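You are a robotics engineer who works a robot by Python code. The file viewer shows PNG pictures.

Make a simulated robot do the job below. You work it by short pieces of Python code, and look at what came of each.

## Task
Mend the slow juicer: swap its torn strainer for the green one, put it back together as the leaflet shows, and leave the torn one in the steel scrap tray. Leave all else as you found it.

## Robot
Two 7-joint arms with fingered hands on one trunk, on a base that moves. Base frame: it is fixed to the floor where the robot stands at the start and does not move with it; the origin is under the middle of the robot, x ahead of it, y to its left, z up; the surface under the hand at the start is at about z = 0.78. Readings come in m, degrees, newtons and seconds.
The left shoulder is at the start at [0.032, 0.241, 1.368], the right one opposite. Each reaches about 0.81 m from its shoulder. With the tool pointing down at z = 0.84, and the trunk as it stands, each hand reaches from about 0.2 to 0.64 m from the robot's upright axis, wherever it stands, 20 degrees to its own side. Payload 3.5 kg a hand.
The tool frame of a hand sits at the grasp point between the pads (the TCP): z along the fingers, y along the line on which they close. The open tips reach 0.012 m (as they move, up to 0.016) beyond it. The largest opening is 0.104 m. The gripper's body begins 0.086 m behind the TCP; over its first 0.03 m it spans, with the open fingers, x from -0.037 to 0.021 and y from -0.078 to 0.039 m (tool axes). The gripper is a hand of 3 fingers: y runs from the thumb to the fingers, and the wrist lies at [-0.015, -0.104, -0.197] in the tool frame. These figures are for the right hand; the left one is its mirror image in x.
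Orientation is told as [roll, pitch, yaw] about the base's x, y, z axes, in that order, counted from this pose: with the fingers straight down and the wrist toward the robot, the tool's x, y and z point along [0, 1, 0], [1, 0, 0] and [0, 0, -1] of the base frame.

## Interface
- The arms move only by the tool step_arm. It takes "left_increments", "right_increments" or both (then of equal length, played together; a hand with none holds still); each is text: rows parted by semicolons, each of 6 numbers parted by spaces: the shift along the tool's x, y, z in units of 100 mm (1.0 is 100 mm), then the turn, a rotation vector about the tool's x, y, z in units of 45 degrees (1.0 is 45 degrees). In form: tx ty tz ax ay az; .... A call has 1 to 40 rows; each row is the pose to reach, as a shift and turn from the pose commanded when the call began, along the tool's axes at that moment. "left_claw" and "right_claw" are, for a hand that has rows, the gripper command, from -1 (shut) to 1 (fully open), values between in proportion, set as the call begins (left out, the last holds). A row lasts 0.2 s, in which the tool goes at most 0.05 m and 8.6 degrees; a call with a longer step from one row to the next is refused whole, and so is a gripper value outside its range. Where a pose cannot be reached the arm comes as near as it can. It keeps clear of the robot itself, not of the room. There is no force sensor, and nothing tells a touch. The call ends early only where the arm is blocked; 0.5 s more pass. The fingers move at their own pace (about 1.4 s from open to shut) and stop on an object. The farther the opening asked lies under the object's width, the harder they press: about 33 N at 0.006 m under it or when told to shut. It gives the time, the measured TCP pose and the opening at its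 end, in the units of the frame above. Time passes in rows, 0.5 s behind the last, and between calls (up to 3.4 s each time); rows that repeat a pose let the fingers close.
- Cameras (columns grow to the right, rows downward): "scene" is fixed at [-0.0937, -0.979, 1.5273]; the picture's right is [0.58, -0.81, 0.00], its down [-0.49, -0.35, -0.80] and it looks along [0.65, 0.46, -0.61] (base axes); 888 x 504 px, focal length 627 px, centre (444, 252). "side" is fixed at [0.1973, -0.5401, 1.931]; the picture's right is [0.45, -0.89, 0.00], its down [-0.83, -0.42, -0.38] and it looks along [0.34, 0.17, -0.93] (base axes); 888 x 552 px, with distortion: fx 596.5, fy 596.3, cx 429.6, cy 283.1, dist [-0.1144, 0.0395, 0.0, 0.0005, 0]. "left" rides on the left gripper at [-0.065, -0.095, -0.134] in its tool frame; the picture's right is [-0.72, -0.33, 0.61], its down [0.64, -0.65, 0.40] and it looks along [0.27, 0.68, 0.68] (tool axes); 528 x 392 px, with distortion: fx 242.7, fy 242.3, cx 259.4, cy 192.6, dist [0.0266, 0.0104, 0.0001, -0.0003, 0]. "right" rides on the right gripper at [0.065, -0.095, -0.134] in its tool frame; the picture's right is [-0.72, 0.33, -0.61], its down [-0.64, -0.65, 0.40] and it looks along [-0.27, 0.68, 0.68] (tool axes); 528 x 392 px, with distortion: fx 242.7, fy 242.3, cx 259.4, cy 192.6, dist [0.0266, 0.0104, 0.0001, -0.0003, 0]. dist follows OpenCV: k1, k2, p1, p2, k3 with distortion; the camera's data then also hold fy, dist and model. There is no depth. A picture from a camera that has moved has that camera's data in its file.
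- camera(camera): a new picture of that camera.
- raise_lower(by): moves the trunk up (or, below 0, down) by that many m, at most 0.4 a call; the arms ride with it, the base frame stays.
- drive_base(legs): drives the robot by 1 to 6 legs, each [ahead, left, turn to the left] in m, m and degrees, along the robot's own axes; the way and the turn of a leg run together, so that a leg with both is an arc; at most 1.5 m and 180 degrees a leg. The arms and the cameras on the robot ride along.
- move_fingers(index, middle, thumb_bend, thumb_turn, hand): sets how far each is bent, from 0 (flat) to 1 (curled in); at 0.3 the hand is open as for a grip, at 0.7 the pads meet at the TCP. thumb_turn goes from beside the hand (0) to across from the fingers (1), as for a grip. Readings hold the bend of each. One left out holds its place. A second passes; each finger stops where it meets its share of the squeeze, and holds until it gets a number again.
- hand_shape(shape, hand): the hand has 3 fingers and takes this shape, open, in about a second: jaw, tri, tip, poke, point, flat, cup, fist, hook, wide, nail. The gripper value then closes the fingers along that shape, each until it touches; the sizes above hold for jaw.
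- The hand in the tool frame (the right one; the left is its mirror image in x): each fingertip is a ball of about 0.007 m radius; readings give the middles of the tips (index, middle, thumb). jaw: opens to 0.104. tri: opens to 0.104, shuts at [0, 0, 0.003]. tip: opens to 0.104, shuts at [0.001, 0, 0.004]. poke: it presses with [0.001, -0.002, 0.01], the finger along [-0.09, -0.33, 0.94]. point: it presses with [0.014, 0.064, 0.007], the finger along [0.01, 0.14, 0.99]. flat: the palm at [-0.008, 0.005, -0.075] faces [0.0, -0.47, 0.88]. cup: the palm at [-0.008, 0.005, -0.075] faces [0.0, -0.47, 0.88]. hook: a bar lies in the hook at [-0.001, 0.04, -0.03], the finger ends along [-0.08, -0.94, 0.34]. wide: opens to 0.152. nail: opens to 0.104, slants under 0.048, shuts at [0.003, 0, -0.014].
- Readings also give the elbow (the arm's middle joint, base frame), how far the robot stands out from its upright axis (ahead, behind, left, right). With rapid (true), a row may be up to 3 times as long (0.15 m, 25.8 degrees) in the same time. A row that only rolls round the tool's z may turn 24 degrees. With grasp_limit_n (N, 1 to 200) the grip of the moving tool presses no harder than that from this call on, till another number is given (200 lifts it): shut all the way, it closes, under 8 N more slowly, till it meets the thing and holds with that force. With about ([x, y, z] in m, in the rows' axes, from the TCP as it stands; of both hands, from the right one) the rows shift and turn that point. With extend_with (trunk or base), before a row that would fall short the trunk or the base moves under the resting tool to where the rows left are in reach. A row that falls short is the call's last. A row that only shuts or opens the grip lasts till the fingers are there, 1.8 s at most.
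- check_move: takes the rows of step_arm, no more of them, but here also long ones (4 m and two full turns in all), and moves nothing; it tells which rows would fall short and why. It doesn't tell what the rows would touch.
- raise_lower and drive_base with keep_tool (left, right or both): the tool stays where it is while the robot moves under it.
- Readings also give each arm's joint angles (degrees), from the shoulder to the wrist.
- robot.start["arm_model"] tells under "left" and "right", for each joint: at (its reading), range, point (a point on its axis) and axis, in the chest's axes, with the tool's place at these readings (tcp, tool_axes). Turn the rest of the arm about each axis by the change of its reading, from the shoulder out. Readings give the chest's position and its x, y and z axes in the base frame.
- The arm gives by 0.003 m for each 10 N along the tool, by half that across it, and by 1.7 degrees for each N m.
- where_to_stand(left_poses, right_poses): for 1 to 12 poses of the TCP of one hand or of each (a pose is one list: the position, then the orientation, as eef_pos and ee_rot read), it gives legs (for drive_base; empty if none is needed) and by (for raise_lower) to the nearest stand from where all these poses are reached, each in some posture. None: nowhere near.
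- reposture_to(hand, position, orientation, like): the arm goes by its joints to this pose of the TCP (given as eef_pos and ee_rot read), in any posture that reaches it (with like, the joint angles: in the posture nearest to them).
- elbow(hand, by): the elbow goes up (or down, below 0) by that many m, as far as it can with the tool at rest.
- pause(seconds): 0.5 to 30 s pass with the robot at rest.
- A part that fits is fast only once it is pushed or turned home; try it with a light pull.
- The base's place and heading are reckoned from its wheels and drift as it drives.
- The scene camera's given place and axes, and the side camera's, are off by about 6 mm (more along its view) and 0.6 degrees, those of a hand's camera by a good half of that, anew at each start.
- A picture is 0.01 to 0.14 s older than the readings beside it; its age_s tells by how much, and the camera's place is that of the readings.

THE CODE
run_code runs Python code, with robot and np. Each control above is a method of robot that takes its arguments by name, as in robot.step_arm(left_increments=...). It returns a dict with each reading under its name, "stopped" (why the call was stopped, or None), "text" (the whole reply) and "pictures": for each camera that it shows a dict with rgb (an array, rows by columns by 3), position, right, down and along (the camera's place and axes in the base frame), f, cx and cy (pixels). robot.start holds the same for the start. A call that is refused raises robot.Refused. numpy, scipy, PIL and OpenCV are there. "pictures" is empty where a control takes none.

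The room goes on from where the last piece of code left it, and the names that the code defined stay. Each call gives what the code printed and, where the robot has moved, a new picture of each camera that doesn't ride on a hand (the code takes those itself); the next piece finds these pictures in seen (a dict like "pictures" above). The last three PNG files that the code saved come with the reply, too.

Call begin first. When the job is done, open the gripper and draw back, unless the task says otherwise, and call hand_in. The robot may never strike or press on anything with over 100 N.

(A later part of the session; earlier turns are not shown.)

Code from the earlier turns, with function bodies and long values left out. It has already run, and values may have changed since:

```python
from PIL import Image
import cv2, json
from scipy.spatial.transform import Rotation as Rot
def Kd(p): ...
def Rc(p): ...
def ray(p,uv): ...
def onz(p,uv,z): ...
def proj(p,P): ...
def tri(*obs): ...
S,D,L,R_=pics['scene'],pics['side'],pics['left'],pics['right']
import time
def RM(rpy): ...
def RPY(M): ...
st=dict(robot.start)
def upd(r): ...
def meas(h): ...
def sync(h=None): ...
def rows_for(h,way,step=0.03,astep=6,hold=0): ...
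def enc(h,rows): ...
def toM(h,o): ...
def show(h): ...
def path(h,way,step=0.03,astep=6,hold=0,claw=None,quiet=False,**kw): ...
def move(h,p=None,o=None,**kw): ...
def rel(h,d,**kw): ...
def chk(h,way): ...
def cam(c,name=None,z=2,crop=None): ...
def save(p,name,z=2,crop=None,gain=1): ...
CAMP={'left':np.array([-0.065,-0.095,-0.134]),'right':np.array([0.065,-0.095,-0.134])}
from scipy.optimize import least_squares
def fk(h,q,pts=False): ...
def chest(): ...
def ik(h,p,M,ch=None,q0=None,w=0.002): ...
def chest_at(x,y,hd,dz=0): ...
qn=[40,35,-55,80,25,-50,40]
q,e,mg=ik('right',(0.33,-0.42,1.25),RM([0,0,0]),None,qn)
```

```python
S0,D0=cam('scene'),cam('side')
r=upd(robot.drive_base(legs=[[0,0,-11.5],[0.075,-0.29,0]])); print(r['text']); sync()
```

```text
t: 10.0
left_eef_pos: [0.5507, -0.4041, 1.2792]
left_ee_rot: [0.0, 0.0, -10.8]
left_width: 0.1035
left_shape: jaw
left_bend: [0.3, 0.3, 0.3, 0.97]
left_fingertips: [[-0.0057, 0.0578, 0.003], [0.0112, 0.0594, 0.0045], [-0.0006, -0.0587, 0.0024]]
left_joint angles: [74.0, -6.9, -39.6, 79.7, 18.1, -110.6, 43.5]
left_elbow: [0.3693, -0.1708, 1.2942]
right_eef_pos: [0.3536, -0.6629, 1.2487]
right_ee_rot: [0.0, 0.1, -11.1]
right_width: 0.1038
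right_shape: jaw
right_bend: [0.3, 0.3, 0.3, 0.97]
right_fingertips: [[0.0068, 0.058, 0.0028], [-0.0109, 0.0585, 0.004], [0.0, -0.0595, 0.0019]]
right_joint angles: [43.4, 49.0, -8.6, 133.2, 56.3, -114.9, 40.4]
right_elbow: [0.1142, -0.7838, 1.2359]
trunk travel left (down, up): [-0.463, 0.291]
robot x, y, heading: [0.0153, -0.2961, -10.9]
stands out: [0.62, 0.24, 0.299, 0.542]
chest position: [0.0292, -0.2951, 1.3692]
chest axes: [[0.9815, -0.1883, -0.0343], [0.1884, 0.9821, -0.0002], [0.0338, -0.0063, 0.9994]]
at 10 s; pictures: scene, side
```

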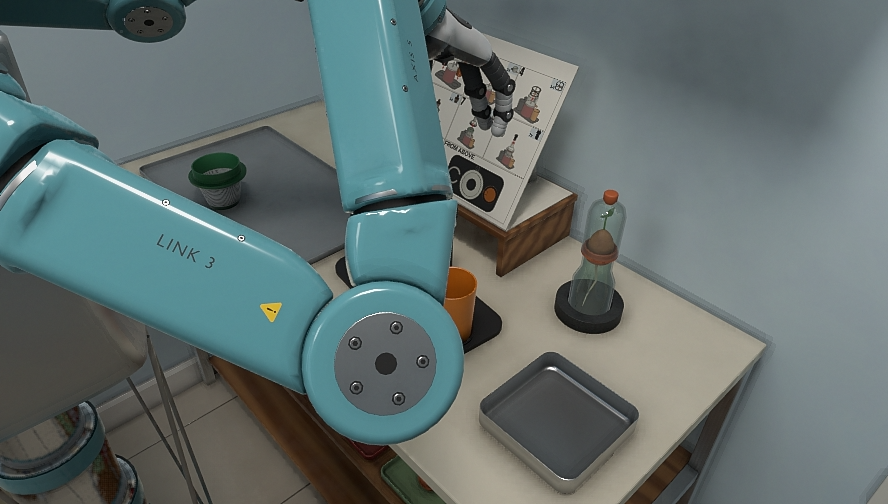

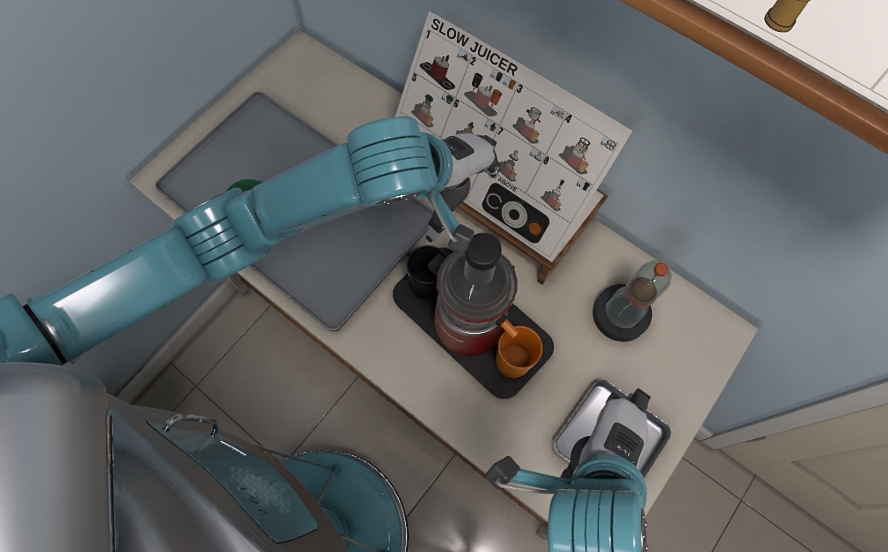

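```python
Lp=cam('left'); p,M=meas('left')
CAMR={'left':M.T@Rc(Lp)}; CAMP['left']=M.T@(Lp['position']-p); INT={'left':{k:Lp[k] for k in('f','fy','cx','cy','dist')}}
Rp=cam('right'); p,M=meas('right')
CAMR['right']=M.T@Rc(Rp); CAMP['right']=M.T@(Rp['position']-p); INT['right']={k:Rp[k] for k in('f','fy','cx','cy','dist')}
print(CAMP,CAMR)
def vcam(h,p,o):
    M=toM(h,o);C=M@CAMR[h]
    return dict(INT[h],position=np.array(p)+M@CAMP[h],right=C[:,0],down=C[:,1],along=C[:,2])
LF=np.array([[0.9505,-0.1578,1.1427],[0.8704,-0.567,1.1419],[0.7185,-0.5409,0.8823],[0.8028,-0.1259,0.8874]])
for p,o in [((0.74,-0.2,1.08),[0,-15,-25]),((0.72,-0.3,1.1),[0,-15,-30])]:
    v=vcam('left',p,o);print(v['position'],proj(v,LF).round()); print(ik('left',p,RM(o)))
print(ik('right',(0.24,-0.9,0.97),RM([0,0,-30])))
chk('right',[((0.26,-0.85,1.15),[0,0,-25]),((0.24,-0.9,0.97),[0,0,-30])])
path('right',[((0.26,-0.85,1.15),[0,0,-25]),((0.24,-0.9,0.97),[0,0,-30])])
save(Lp,'l.png')
```

```text
{'left': array([-0.0635, -0.0959, -0.1344]), 'right': array([ 0.0633, -0.0946, -0.1348])} {'left': array([[-0.7192,  0.6412,  0.2678],
       [-0.3269, -0.6523,  0.6839],
       [ 0.6131,  0.4043,  0.6787]]), 'right': array([[-0.718 , -0.643 , -0.2667],
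       [ 0.3263, -0.6493,  0.687 ],
       [-0.6149,  0.4062,  0.6759]])}
[ 0.5977 -0.2037  1.185 ] [[141. 184.]
 [362. -84.]
 [575.  78.]
 [310. 339.]]
(array([ 59.2183,  25.7961, -46.5003,  59.2197,  44.3884, -44.1564,
         8.2183]), np.float64(3.1102525849975825e-06), np.float64(48.7961108997047))
[ 0.5779 -0.2913  1.205 ] [[ 96. 264.]
 [295.  23.]
 [480. 160.]
 [270. 417.]]
(array([ 67.8661,  19.7584, -62.3723,  58.7877,  45.3907, -43.1944,
        19.8531]), np.float64(1.377217105753119e-06), np.float64(42.75839249087832))
(array([-16.7243,  33.3334,  34.9142, 102.7964,  39.6157, -65.11  ,
        -1.6144]), np.float64(2.4807437067290956e-06), np.float64(41.20355785741562))
every row is in reach
right fingertips at the last pose, as now bent (base frame): [[0.294, -0.925, 0.967], [0.287, -0.94, 0.966], [0.19, -0.872, 0.968]]
right pos [ 0.2416 -0.9009  0.9674] rot [0.2, -0.1, -29.9] w 0.1038 err [ 1.6 -0.9 -2.6] q [-18.9, 36.1, 33.2, 102.4, 41.2, -62.4, 1.0] elb [-0.0921, -0.7132, 1.1396] t 13.5
at 13 s; pictures: scene, side, l.png
```

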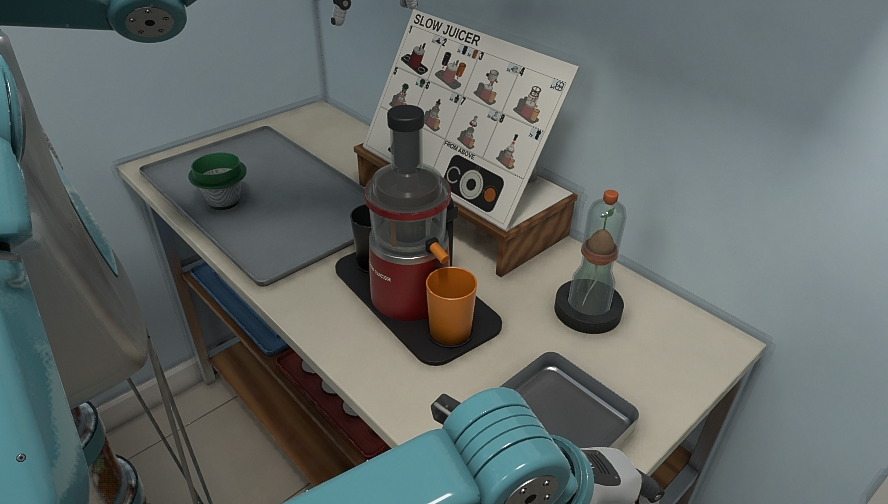

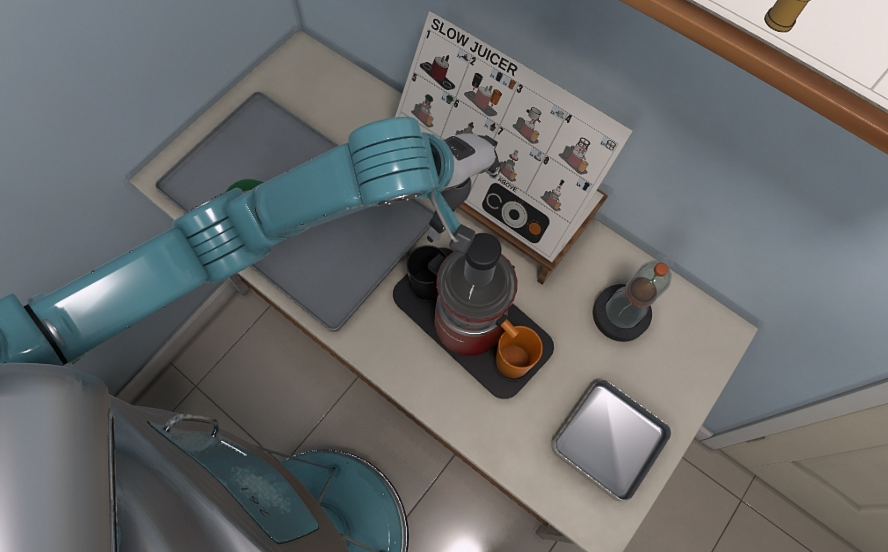

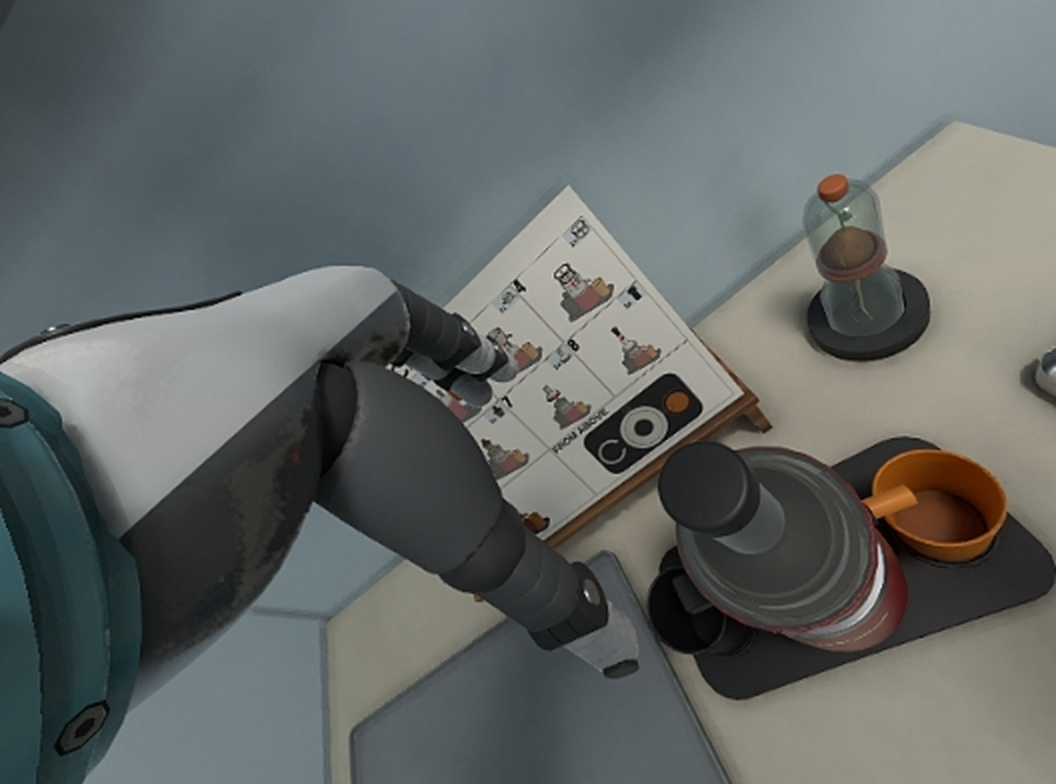

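```python
views=[Lp]
path('left',[((0.66,-0.25,1.24),[0,-10,-15]),((0.74,-0.22,1.12),[0,-18,-15])])
L1=cam('left','l.png');views.append(L1)
def rect(p,name,box=(0,0,1,1),W=1400):
    ex=LF[1]-LF[0];ey=(LF[3]-LF[0]+LF[2]-LF[1])/2
    H=int(W*np.linalg.norm(ey)*(box[3]-box[1])/np.linalg.norm(ex)/(box[2]-box[0]))
    u,v=np.meshgrid(np.linspace(box[0],box[2],W),np.linspace(box[1],box[3],H))
    P=LF[0]+u[...,None]*ex+v[...,None]*ey
    uv=proj(p,P.reshape(-1,3)).reshape(H,W,2).astype(np.float32)
    a=cv2.remap(p['rgb'],uv[...,0],uv[...,1],cv2.INTER_CUBIC)
    Image.fromarray(a).save(name)
rect(L1,'lf.png')
```

```text
left pos [ 0.7385 -0.2195  1.1198] rot [0.1, -17.8, -15.0] w 0.1036 err [-1.5  0.5 -0.2] q [58.8, 23.4, -44.3, 68.1, 25.6, -53.1, 28.7] elb [0.3575, -0.0099, 1.2325] t 16.3
at 16 s; pictures: scene, side, l.png, lf.png
```

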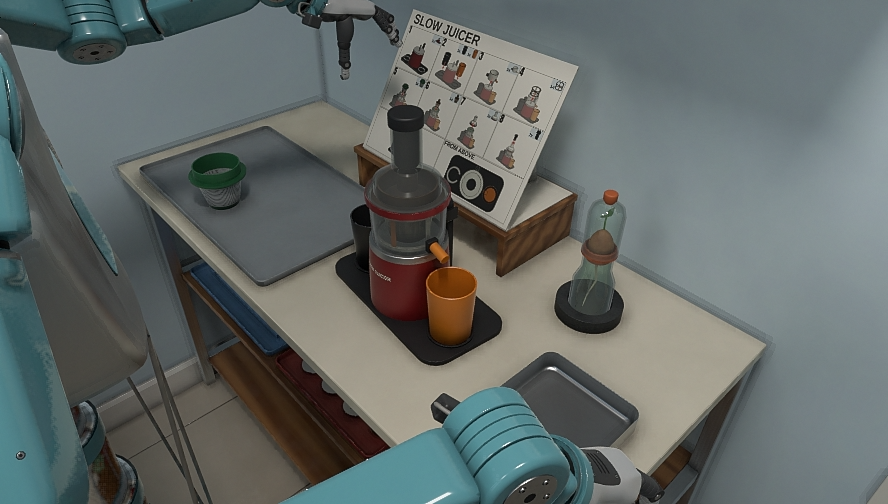

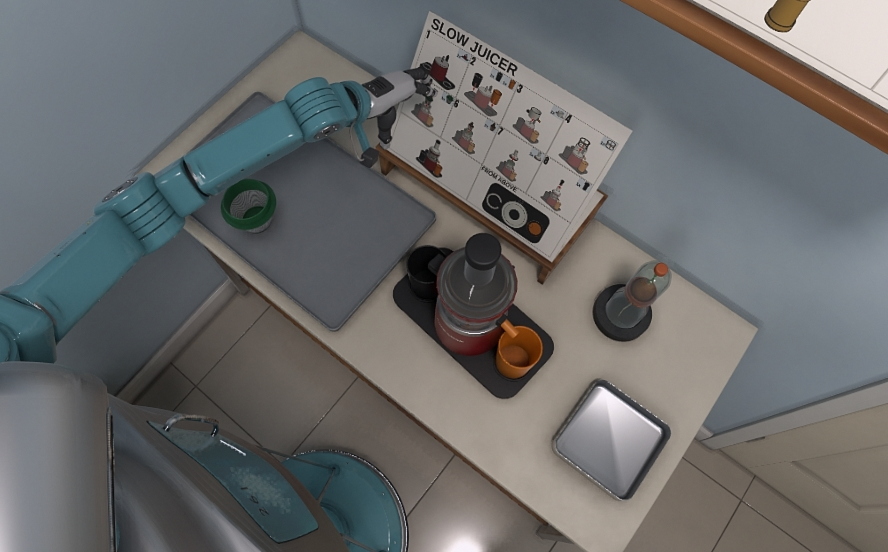

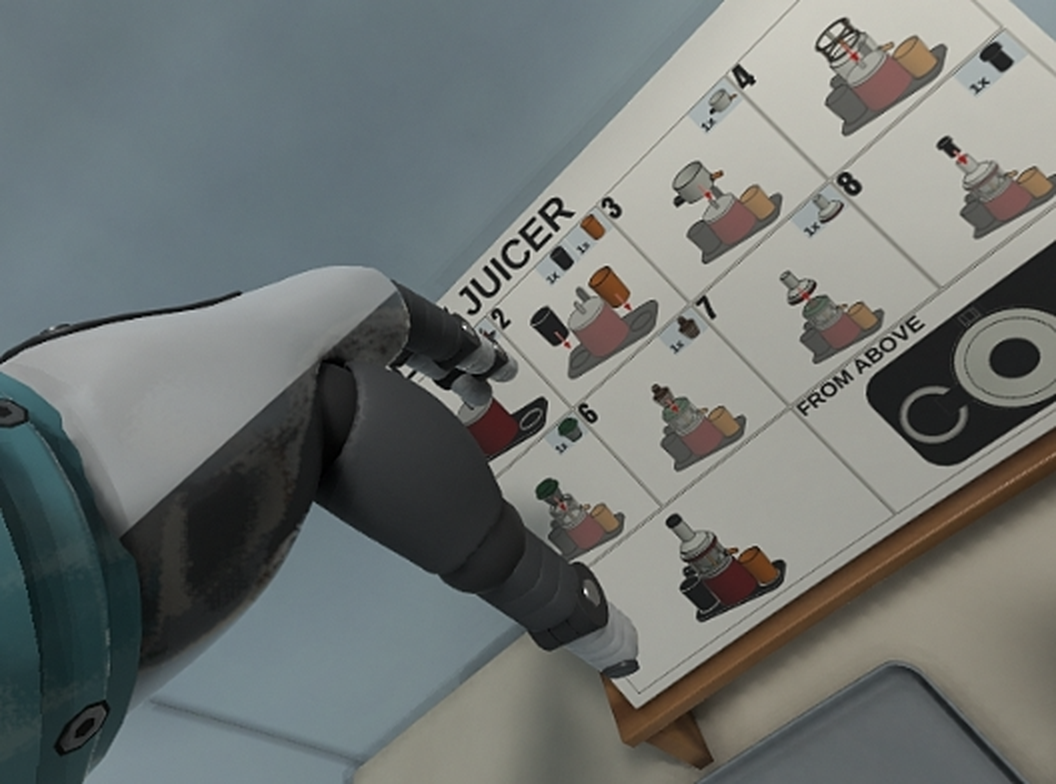

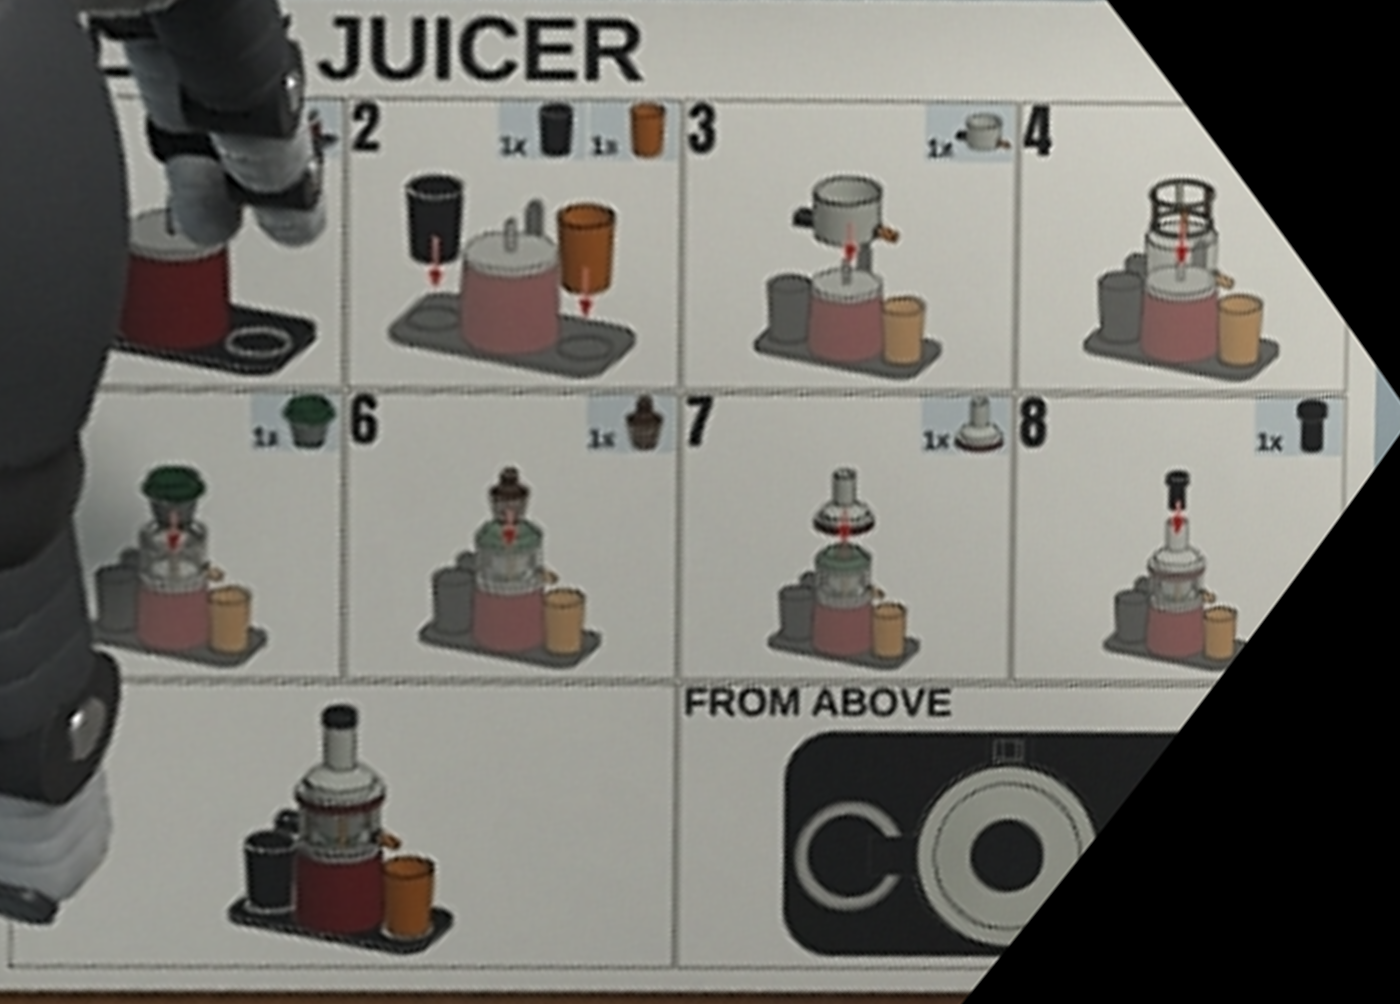

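```python
def snap(h='left',name=None,z=2):
    r=robot.camera(camera=h); p=r['pictures'][h]
    pp,M=meas(h); p['tcp']=pp;p['M']=M;p['hand']=h
    if name: save(p,name,z)
    return p
for v in views: 
    v['M']=Rc(v)@CAMR['left'].T; v['tcp']=v['position']-v['M']@CAMP['left']; v['hand']='left'
path('left',[((0.70,-0.28,1.13),[0,-5,-70])])
views.append(snap('left','a.png'))
path('left',[((0.58,-0.27,1.06),[0,-15,-55])])
views.append(snap('left','b.png'))
path('left',[((0.52,-0.27,1.22),[0,0,-30]),((0.47,-0.38,1.20),[0,0,5])])
views.append(snap('left','c.png'))
```

```text
left pos [ 0.6988 -0.2771  1.1293] rot [0.4, -5.6, -67.9] w 0.1036 err [-1.2  2.9 -0.7] q [81.8, 5.9, -41.6, 13.8, 78.2, -66.3, -61.7] elb [0.3923, -0.1099, 1.3374] t 18.7
left pos [ 0.5797 -0.2725  1.0574] rot [0.2, -15.7, -52.4] w 0.1036 err [-0.3 -2.5 -2.6] q [40.1, 33.2, -41.7, 94.1, 52.5, -50.4, -4.9] elb [0.3001, 0.0453, 1.1746] t 20.4
left pos [ 0.4743 -0.3852  1.1992] rot [-0.3, -0.2, 7.3] w 0.1036 err [ 4.3 -5.2 -0.8] q [79.4, 5.2, -70.8, 98.5, 39.8, -115.6, 91.8] elb [0.3871, -0.1182, 1.3106] t 23.2
at 23 s; pictures: scene, side, a.png, b.png, c.png
```

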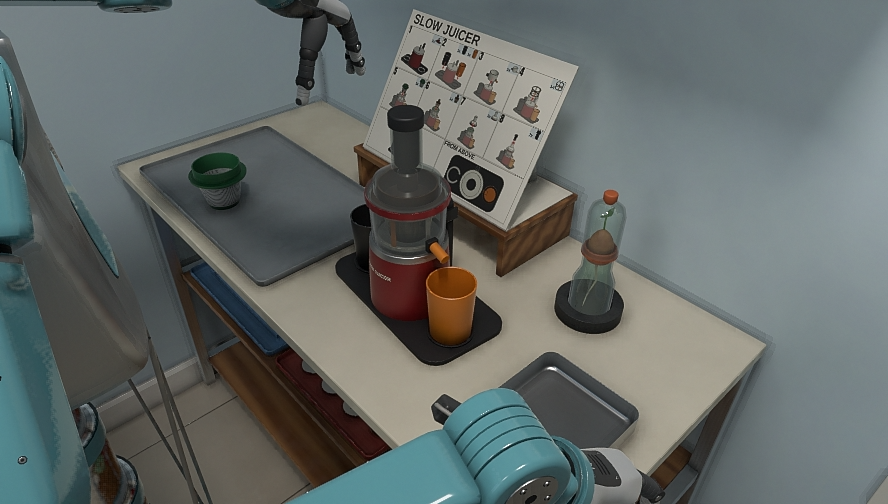

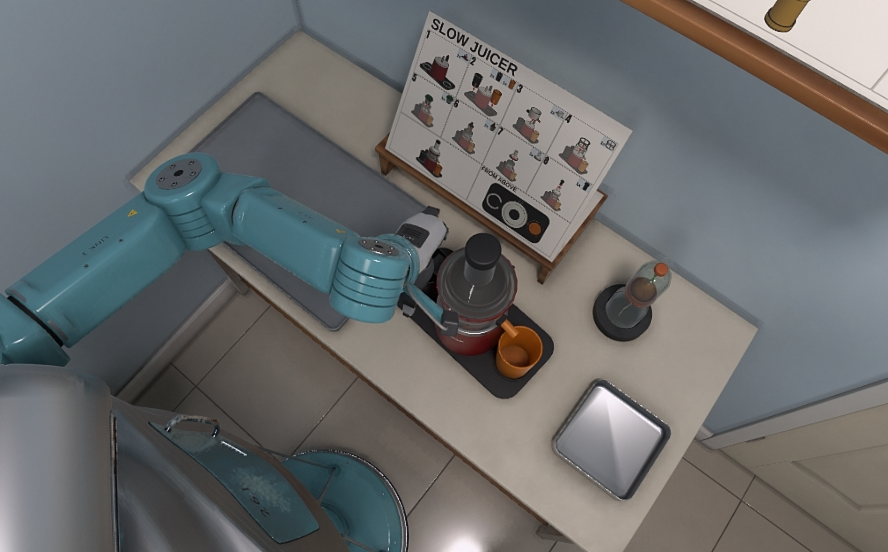

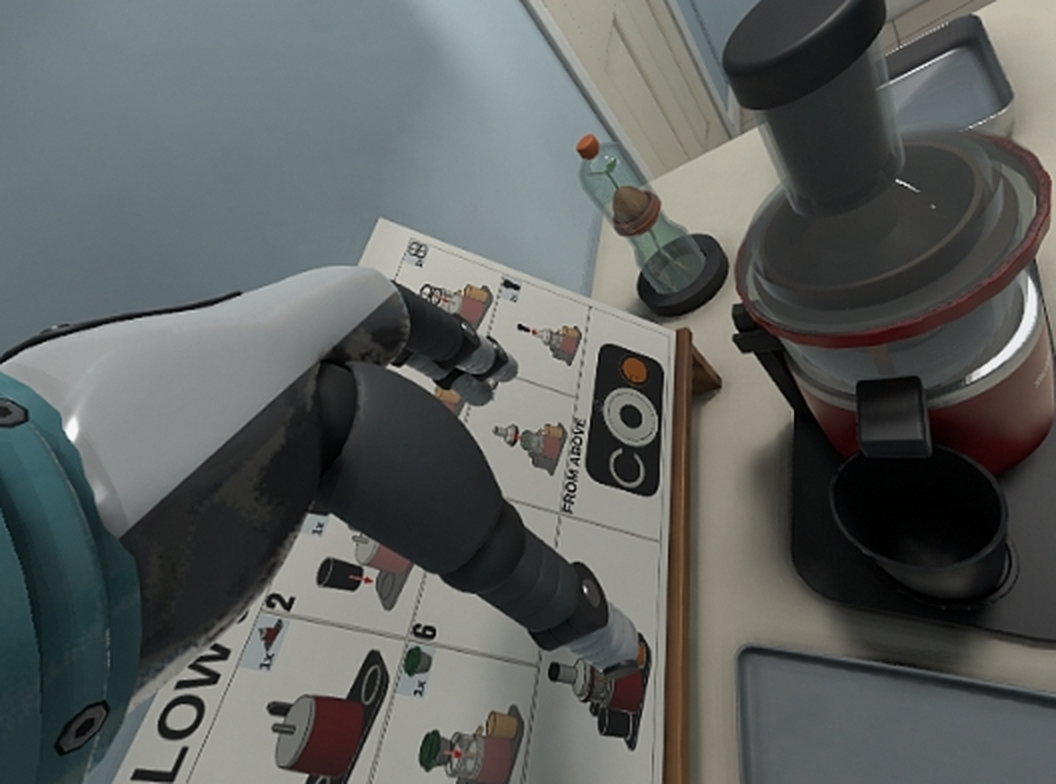

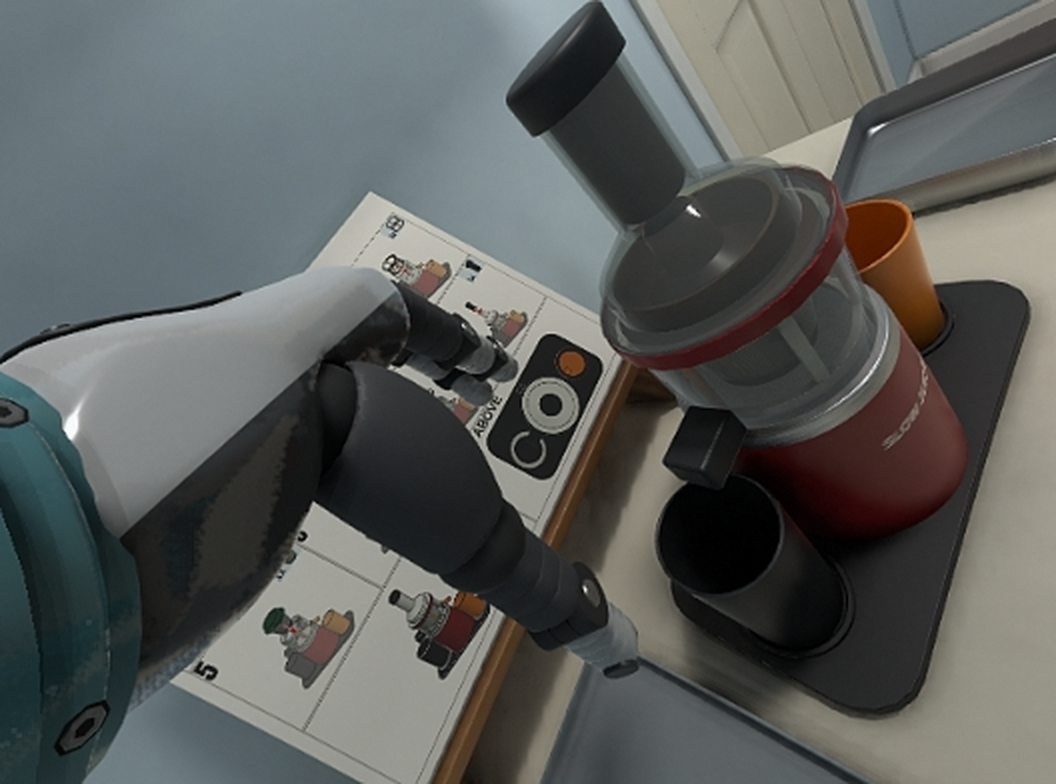

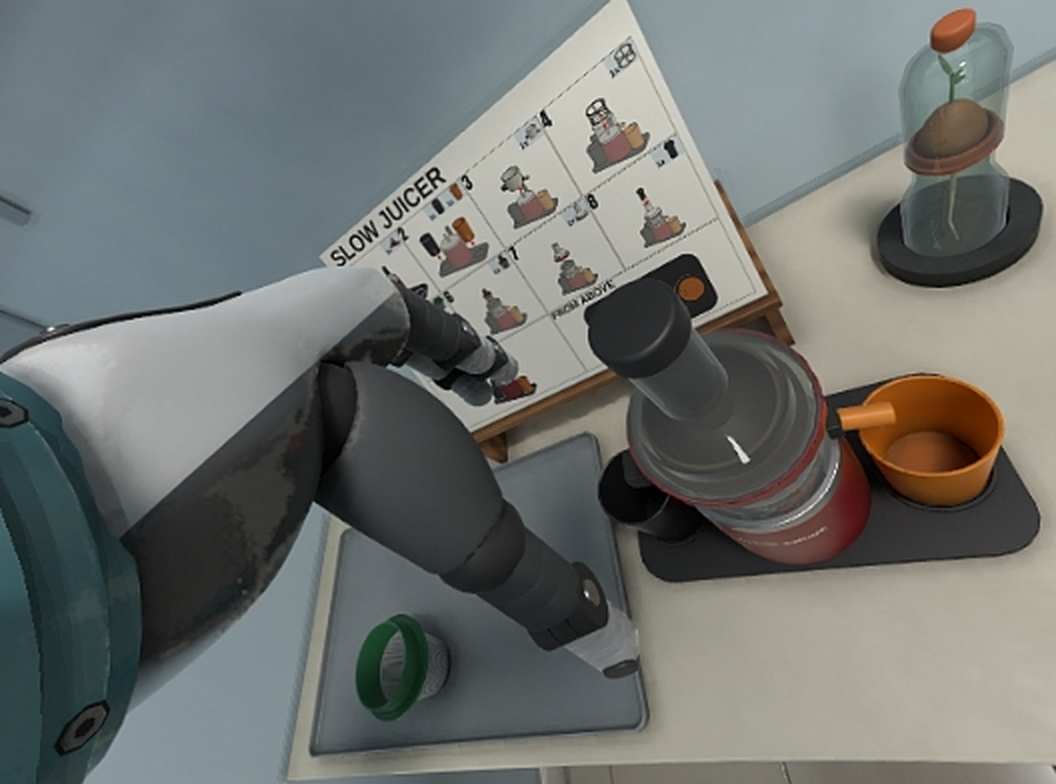

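```python
def go(h,way,fix=True,**kw):
    sync(h)
    if isinstance(way,tuple): way=[way]
    way=[(p,toM(h,o)) for p,o in way]
    q=kw.pop('quiet',False)
    r=path(h,way,quiet=True,**kw)
    if r['stopped']: return r
    if fix:
        for i in range(2):
            p,M=meas(h);e=np.linalg.norm(p-way[-1][0]);a=np.degrees(Rot.from_matrix(M.T@way[-1][1]).magnitude())
            if (e>0.0012 or a>0.4) and e<0.012:
                sync(h); r=path(h,[way[-1]],quiet=True)
    if not q: show(h)
    return r
go('left',[((0.52,-0.25,1.2),[0,0,-10]),((0.58,-0.12,1.08),[0,-10,-15])])
views.append(snap('left','a.png'))
go('left',[((0.55,0.12,1.0),[0,0,-5])])
views.append(snap('left','b.png'))
go('left',[((0.66,0.17,0.95),[0,-10,-30])])
views.append(snap('left','c.png'))
```

```text
left pos [ 0.5796 -0.1201  1.0795] rot [0.1, -10.2, -15.0] w 0.1036 err [-0.4 -0.1 -0.5] q [64.6, 61.7, -78.7, 111.6, 32.5, -53.4, 61.9] elb [0.2907, 0.1541, 1.2969] t 26.1
left pos [0.5508 0.1208 1.0001] rot [-0.1, -0.2, -5.2] w 0.1036 err [0.8 0.8 0.1] q [55.5, 81.2, -81.9, 91.7, 60.9, -28.4, 34.0] elb [0.2123, 0.2127, 1.3304] t 29.4
left pos [0.6449 0.1653 0.9559] rot [-0.3, -8.6, -27.0] w 0.1036 err [-15.1  -4.7   5.9] q [57.2, 45.0, -62.6, 10.0, 135.1, -50.2, -83.9] elb [0.3236, 0.0892, 1.2493] t 31.0
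at 31 s; pictures: scene, side, a.png, b.png, c.png
```

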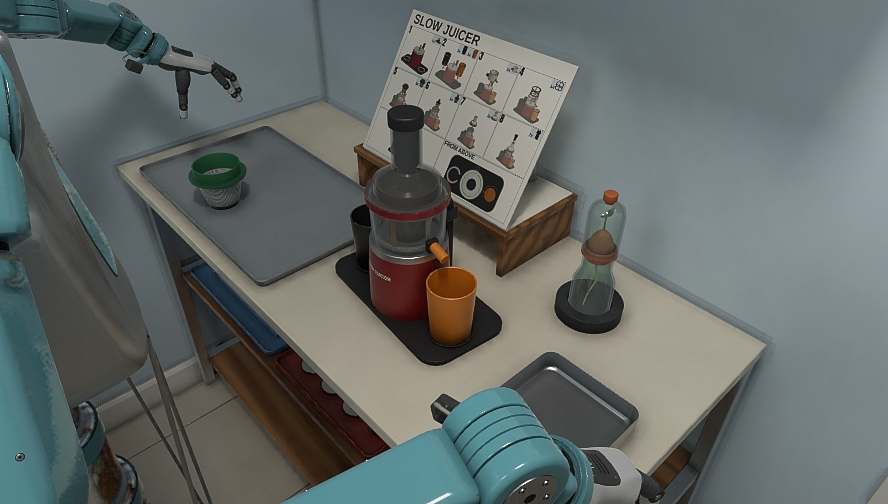

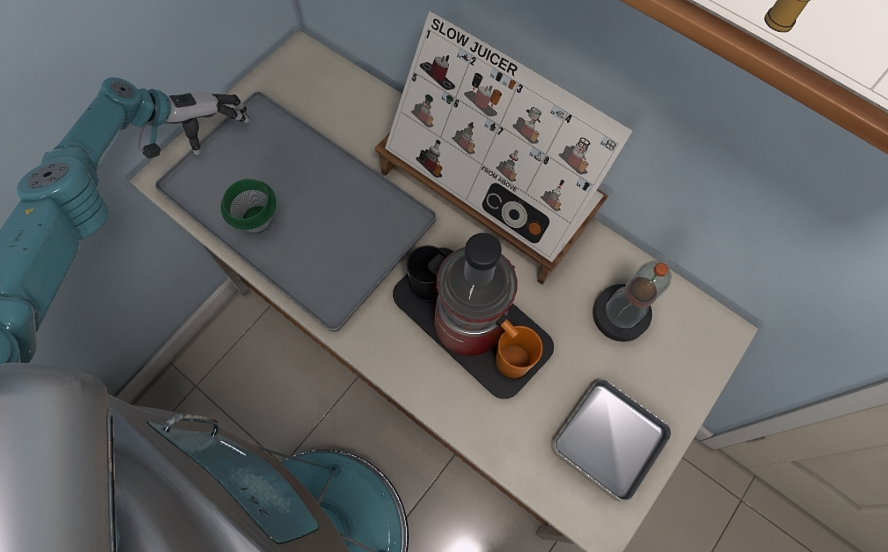

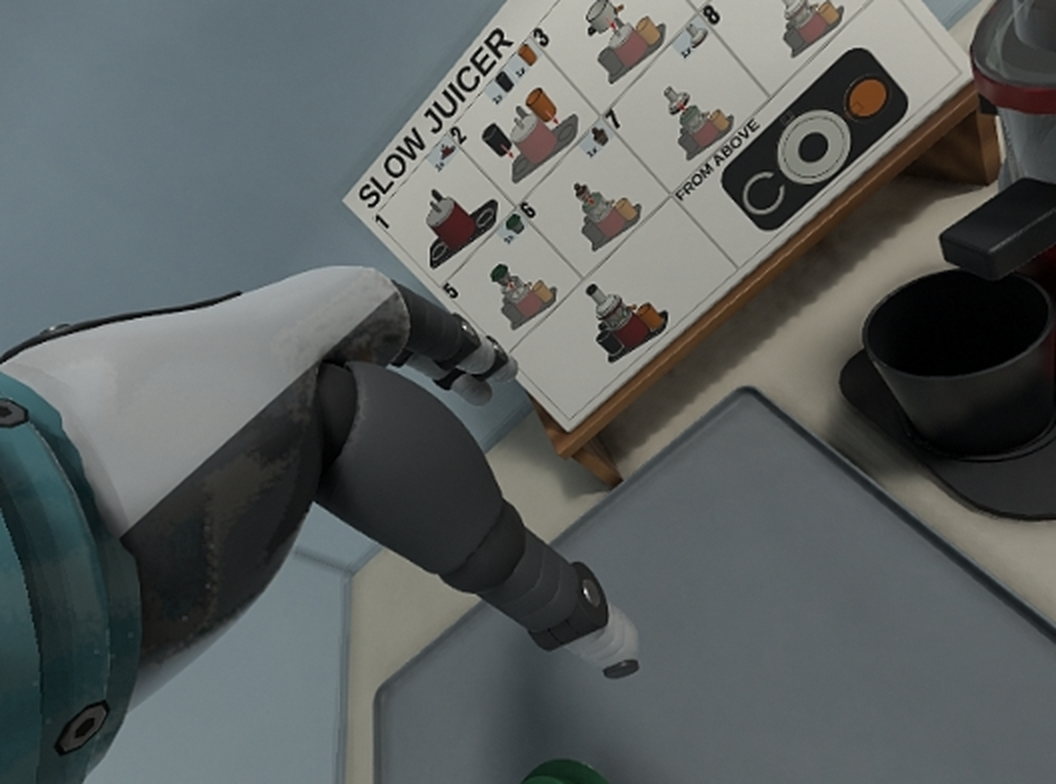

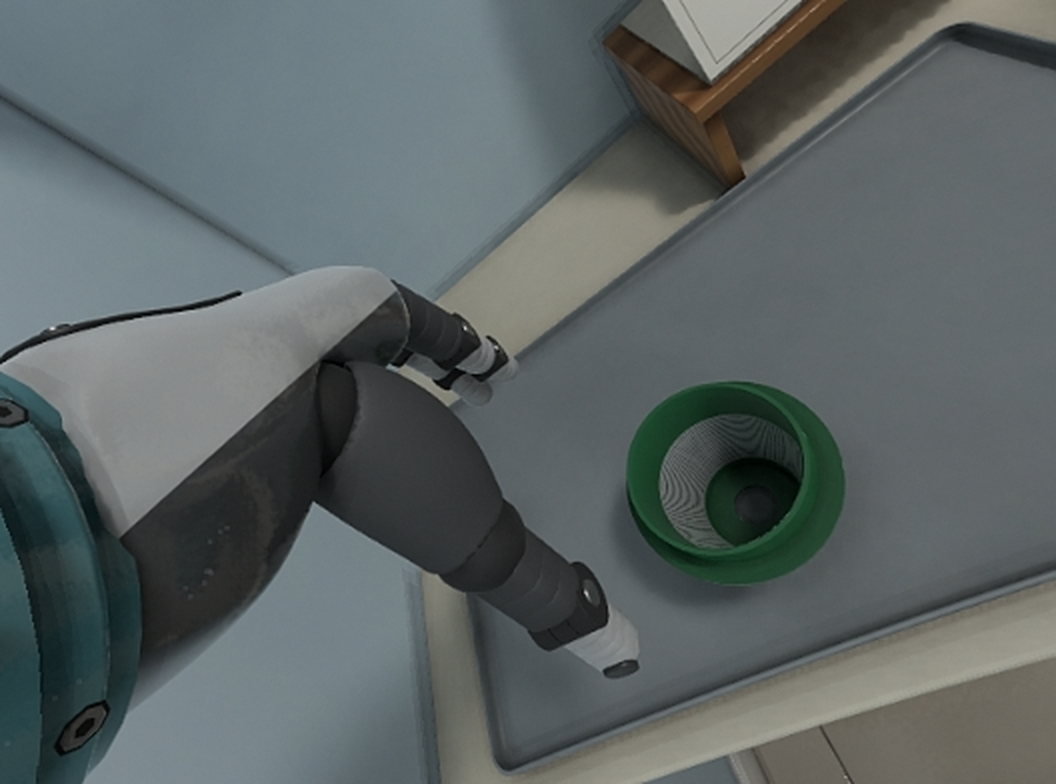

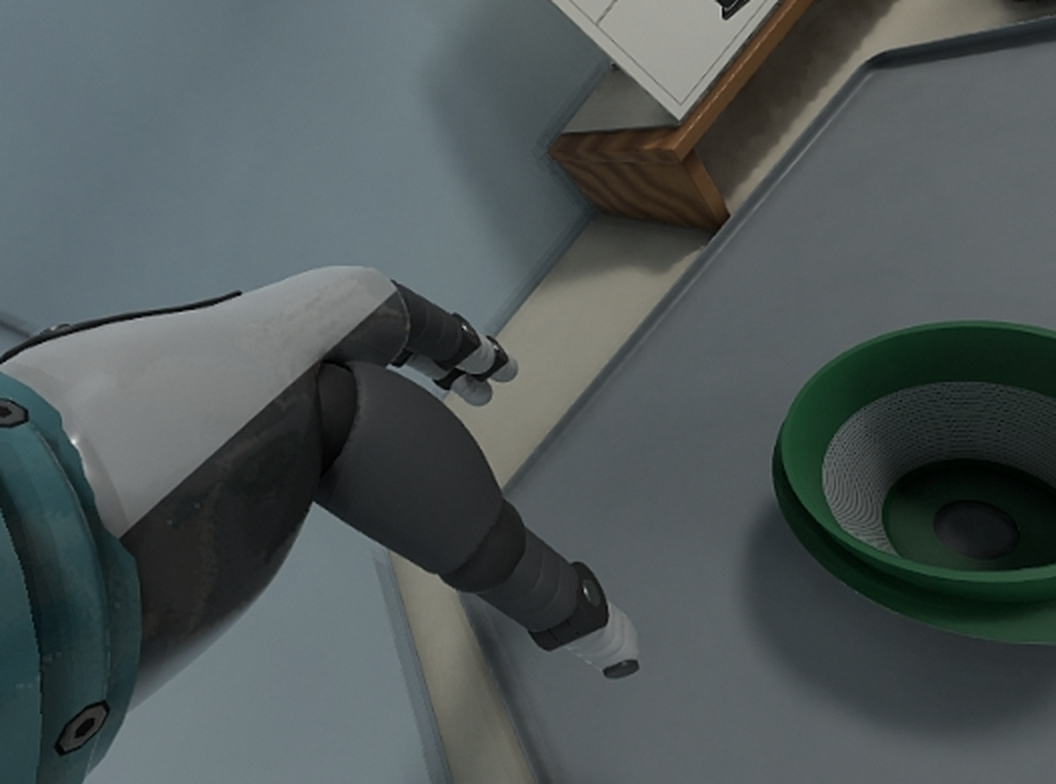

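```python
S0['hand']='scene';D0['hand']='side'
allv=views+[S0,D0]
# params: hand-eye left (6), scene(6), side(6), leaflet pose(6)
HE={'left':np.zeros(6),'right':np.zeros(6),'scene':np.zeros(6),'side':np.zeros(6)}
def cal(p,he=None,dp=None):
    he=HE[p['hand']] if he is None else he
    C=Rc(p);pos=np.array(p['position'],float)
    pos=pos+C@he[:3];C=C@Rot.from_rotvec(he[3:]).as_matrix()
    if dp is not None:
        Q=Rot.from_rotvec(dp[3:]).as_matrix();t=p['tcp']
        pos=t+dp[:3]+Q@(pos-t);C=Q@C
    q=dict(p);q.update(position=pos,right=C[:,0],down=C[:,1],along=C[:,2]);return q
ex=LF[1]-LF[0];ex/=np.linalg.norm(ex);ey=LF[3]-LF[0];ey-=ex*(ey@ex);ey/=np.linalg.norm(ey)
LR0=np.array([ex,ey,np.cross(ex,ey)]).T;LO0=LF[0].copy();lp=np.zeros(6)
def lf2w(xy,lp): 
    return LO0+lp[:3]+np.c_[xy,np.zeros(len(xy))]@(Rot.from_rotvec(lp[3:]).as_matrix()@LR0).T
RES=0.0007
gx,gy=np.meshgrid(np.arange(-0.02,0.44,RES),np.arange(-0.02,0.32,RES))
def rectg(p,lp):
    uv=proj(p,lf2w(np.c_[gx.ravel(),gy.ravel()],lp)).reshape(gx.shape+(2,)).astype(np.float32)
    a=cv2.remap(p['rgb'],uv[...,0],uv[...,1],cv2.INTER_CUBIC)
    return cv2.GaussianBlur(a.astype(np.float32),(0,0),1.5),uv
def getobs(allv,ref=1,sr=28,dps=None):
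    A,_=rectg(cal(allv[ref],dp=None if dps is None else dps.get(ref)),lp); B,_=rectg(cal(D0),lp)
    g=cv2.cvtColor(B,cv2.COLOR_RGB2GRAY)
    m=np.zeros(g.shape,np.uint8);m[60:-60,60:-60]=1
    pts=cv2.goodFeaturesToTrack(g,70,0.02,30,mask=m,blockSize=15)[:,0].astype(int)
    obs=[];h=26
    for i,v in enumerate(allv):
        I,uv=rectg(cal(v,dp=None if dps is None else dps.get(i)),lp)
        for j,(x,y) in enumerate(pts):
            T=B[y-h:y+h+1,x-h:x+h+1];W=I[y-h-sr:y+h+1+sr,x-h-sr:x+h+1+sr]
            c=cv2.matchTemplate(cv2.cvtColor(W,cv2.COLOR_RGB2GRAY),cv2.cvtColor(T,cv2.COLOR_RGB2GRAY),cv2.TM_CCOEFF_NORMED)
            _,mx,_,(a,b)=cv2.minMaxLoc(c)
            if mx>0.88 and 0<a<2*sr and 0<b<2*sr:
                da=0.5*(c[b,a-1]-c[b,a+1])/(c[b,a-1]-2*c[b,a]+c[b,a+1]);db=0.5*(c[b-1,a]-c[b+1,a])/(c[b-1,a]-2*c[b,a]+c[b+1,a])
                X,Y=x+a-sr+da,y+b-sr+db
                u=[cv2.getRectSubPix(np.ascontiguousarray(uv[...,k]),(1,1),(float(X),float(Y)))[0,0] for k in(0,1)]
                obs.append((i,j,u[0],u[1]))
    return np.array(obs),np.c_[gx[0,pts[:,0]],gy[pts[:,1],0]]
obs,P2=getobs(allv)
print([int((obs[:,0]==i).sum()) for i in range(len(allv))])
for i,v in enumerate(allv):
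    o=obs[obs[:,0]==i]
    if len(o): print(i,np.median(proj(v,lf2w(P2[o[:,1].astype(int)],lp))-o[:,2:],axis=0))
```

```text
[36, 60, 39, 21, 51, 57, 1, 2, 60, 70]
0 [ 0.6331 -3.2517]
1 [ 1.6952 -5.3719]
2 [-4.0864 -1.4406]
3 [-2.3433 -3.1014]
4 [ 0.7141 -4.4967]
5 [-0.2796 -5.1034]
6 [10.4047 -5.0118]
7 [  3.1719 -15.1242]
8 [ 3.1379 -2.9035]
9 [0.0005 0.0004]
at 31 s; pictures: none, as the robot has not moved
```

```python
def ba(allv,obs,P2,extra=[],sp=0.0006,sa=0.0015):
    global lp
    hv=[i for i,v in enumerate(allv) if v['hand'] in('left','right')]
    nP=len(P2);names=['left','right','scene','side']
    ids=sorted(set(e[0] for e in extra))
    X0=np.array([tri(*[(cal(allv[e[1]]),e[2]) for e in extra if e[0]==k])[0] for k in ids]).reshape(-1,3)
    x0=np.r_[np.concatenate([HE[n] for n in names]),lp,np.zeros(6*len(hv)),P2.ravel(),X0.ravel()]
    def un(x):
        he={n:x[6*i:6*i+6] for i,n in enumerate(names)};l=x[24:30]
        dp={i:x[30+6*k:36+6*k] for k,i in enumerate(hv)};a=30+6*len(hv)
        return he,l,dp,x[a:a+2*nP].reshape(-1,2),x[a+2*nP:].reshape(-1,3)
    def f(x):
        he,l,dp,Q,X=un(x);W=lf2w(Q,l);out=[]
        for i,v in enumerate(allv):
            c=cal(v,he[v['hand']],dp.get(i));o=obs[obs[:,0]==i]
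            if len(o)>4: out.append(((proj(c,W[o[:,1].astype(int)])-o[:,2:])/0.3).ravel())
            for e in extra:
                if e[1]==i: out.append((proj(c,X[ids.index(e[0])])[0]-e[2])/0.6)
        for n in names: out.append(he[n]/(np.r_[[0.003]*3,[0.006]*3] if n in('left','right') else np.r_[[0.012]*3,[0.015]*3]))
        for i in hv: out.append(dp[i]/np.r_[[sp]*3,[sa]*3])
        out.append(((Q-P2)/0.01).ravel())
        return np.concatenate(out)
    s=least_squares(f,x0,loss='soft_l1',x_scale=0.001,max_nfev=30)
    he,l,dp,Q,X=un(s.x)
    for n in names: HE[n]=he[n].copy();print(n,np.round(he[n][:3]*1000,1),np.round(np.degrees(he[n][3:]),2))
    lp=l.copy();print('lp',l,'rms',np.sqrt(np.mean(s.fun**2)))
    for i in hv: print(i,np.round(dp[i][:3]*1000,1),np.round(np.degrees(dp[i][3:]),2))
    for k,x in zip(ids,X): print(k,x)
    return dp,Q
def h2(x,y): return np.array([x/2-0.5,y/2-0.5])
extra=[('BL',1,h2(638,707)),('BL',5,h2(567,430)),('BL',6,h2(712,80)),('BL',7,h2(681,121)),
('cap',0,h2(833,185)),('cap',2,h2(587,146)),('cap',4,h2(953,26)),('cap',8,np.array([610.5,194])),('cap',9,np.array([661,269])),
('TR',0,h2(569,185)),('TR',2,h2(381,218)),('TR',3,h2(371,192)),('TR',9,np.array([370+1049/4-.5,523/4-.5])),('TR',8,np.array([330+995/4-.5,266/4-.5])),
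('leg',0,h2(769,430)),('leg',2,h2(720,391))]
extra=[e for e in extra if e[0]!='leg']
t0=time.time();dps,Q=ba(allv,obs,P2,extra);print(time.time()-t0)
```

```text
left [-2.9  2.9 -6.3] [ 0.22  0.22 -0.25]
right [ 0. -0.  0.] [-0. -0. -0.]
scene [-2.3 -0.4  8.1] [ 0.21  0.22 -0.81]
side [-3.1 -1.3 -1.2] [-0.21 -0.2  -0.25]
lp [-0.0056  0.0076 -0.0028 -0.01   -0.0119 -0.0024] rms 4.923008998246582
0 [-0.2 -0.2 -0.2] [-0.01  0.03 -0.01]
1 [-0.5 -0.  -0.1] [-0.02  0.07 -0.19]
2 [ 0.4  0.2 -0.4] [-0.1  -0.03  0.32]
3 [ 0.1 -0.3  1.2] [ 0.14 -0.1  -0.12]
4 [ 0.3 -0.1 -0. ] [ 0.04 -0.05 -0.02]
5 [-0.3  0.3 -0.1] [-0.08  0.13  0.07]
6 [0.3 0.4 0.1] [ 0.   -0.02  0.06]
7 [-0.1 -0.2  0.1] [-0.02 -0.   -0.02]
BL [ 0.8016 -0.1222  0.8853]
TR [ 0.8656 -0.5629  1.145 ]
cap [ 0.7252 -0.706   1.0197]
14.207026958465576
at 31 s; pictures: none, as the robot has not moved
```

```python
obs,P2=getobs(allv,sr=8,dps=dps)
print([int((obs[:,0]==i).sum()) for i in range(len(allv))])
dps,Q=ba(allv,obs,P2,extra)
for i,v in enumerate(allv):
    o=obs[obs[:,0]==i]
    if len(o)>4:
        e=np.linalg.norm(proj(cal(v,dp=dps.get(i)),lf2w(Q[o[:,1].astype(int)],lp))-o[:,2:],axis=1);print(i,np.median(e).round(2),e.max().round(2))
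from PIL import ImageDraw
def ov(p,name,curves=[],pts=[],z=3,crop=None,gain=1,cols=['lime','cyan','yellow','magenta','orange','red','white']):
    a=p['rgb']
    if gain!=1: a=(255*(a/255.)**(1/gain)).astype(np.uint8)
    im=Image.fromarray(a);crop=crop or (0,0,im.width,im.height);im=im.crop(crop)
    im=im.resize((int(im.width*z),int(im.height*z)),Image.BICUBIC);d=ImageDraw.Draw(im)
    T=lambda P:(proj(p,P)+0.5-np.array(crop[:2]))*z
    for k,c in enumerate(curves):
        for u in T(c): d.ellipse([u[0]-1,u[1]-1,u[0]+1,u[1]+1],fill=cols[k%len(cols)])
    for P in pts:
        u=T(P)[0];d.line([u[0]-5,u[1],u[0]+5,u[1]],fill='red');d.line([u[0],u[1]-5,u[0],u[1]+5],fill='red')
    if name: im.save(name)
    return im
def circ(c,r,n=48,ax=(0,0,1)):
    ax=np.array(ax,float);ax/=np.linalg.norm(ax);a=np.cross(ax,[0,1,0.01]);a/=np.linalg.norm(a);b=np.cross(ax,a)
    t=np.linspace(0,2*np.pi,n,endpoint=False)[:,None];return np.array(c)+r*(np.cos(t)*a+np.sin(t)*b)
def cat(ims,name):
    W=sum(i.width for i in ims);H=max(i.height for i in ims);o=Image.new('RGB',(W,H));x=0
    for i in ims:o.paste(i,(x,0));x+=i.width
    o.save(name)
v=views[7];tips=[v['tcp']+v['M']@np.array(t) for t in st['left_fingertips']]
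cat([ov(c,None,[circ(t,0.007,24,t-c['position']) for t in tips],z=5,crop=(210,150,340,350)) for c in (v,cal(v))],'a.png')
```

```text
[38, 57, 39, 22, 49, 53, 0, 1, 59, 70]
left [-2.9  3.1 -6. ] [ 0.23  0.25 -0.25]
right [-0. -0. -0.] [-0. -0. -0.]
scene [-2.3  0.5  8. ] [ 0.24  0.22 -0.8 ]
side [-2.4 -1.7 -1. ] [-0.24 -0.23 -0.27]
lp [-0.0056  0.0076 -0.0031 -0.0091 -0.0111 -0.0015] rms 0.3536697287773104
0 [-0.1 -0.2 -0.2] [-0.01  0.02 -0.01]
1 [-0.4  0.  -0.1] [-0.03  0.1  -0.22]
2 [ 0.2  0.2 -0.2] [-0.07 -0.01  0.36]
3 [ 0.2 -0.3  1.1] [ 0.15 -0.1  -0.11]
4 [ 0.2 -0.2  0.1] [ 0.08 -0.05 -0.03]
5 [-0.4  0.3 -0.3] [-0.1   0.07  0.06]
6 [0.3 0.3 0.1] [ 0.   -0.02  0.06]
7 [-0.1 -0.1  0.1] [-0.02 -0.   -0.01]
BL [ 0.8017 -0.1222  0.8849]
TR [ 0.8659 -0.5629  1.1445]
cap [ 0.7254 -0.7061  1.0191]
0 0.05 0.34
1 0.04 0.99
2 0.06 1.0
3 0.07 0.34
4 0.05 0.34
5 0.04 0.21
8 0.04 0.19
9 0.03 0.22
at 31 s; pictures: a.png
```

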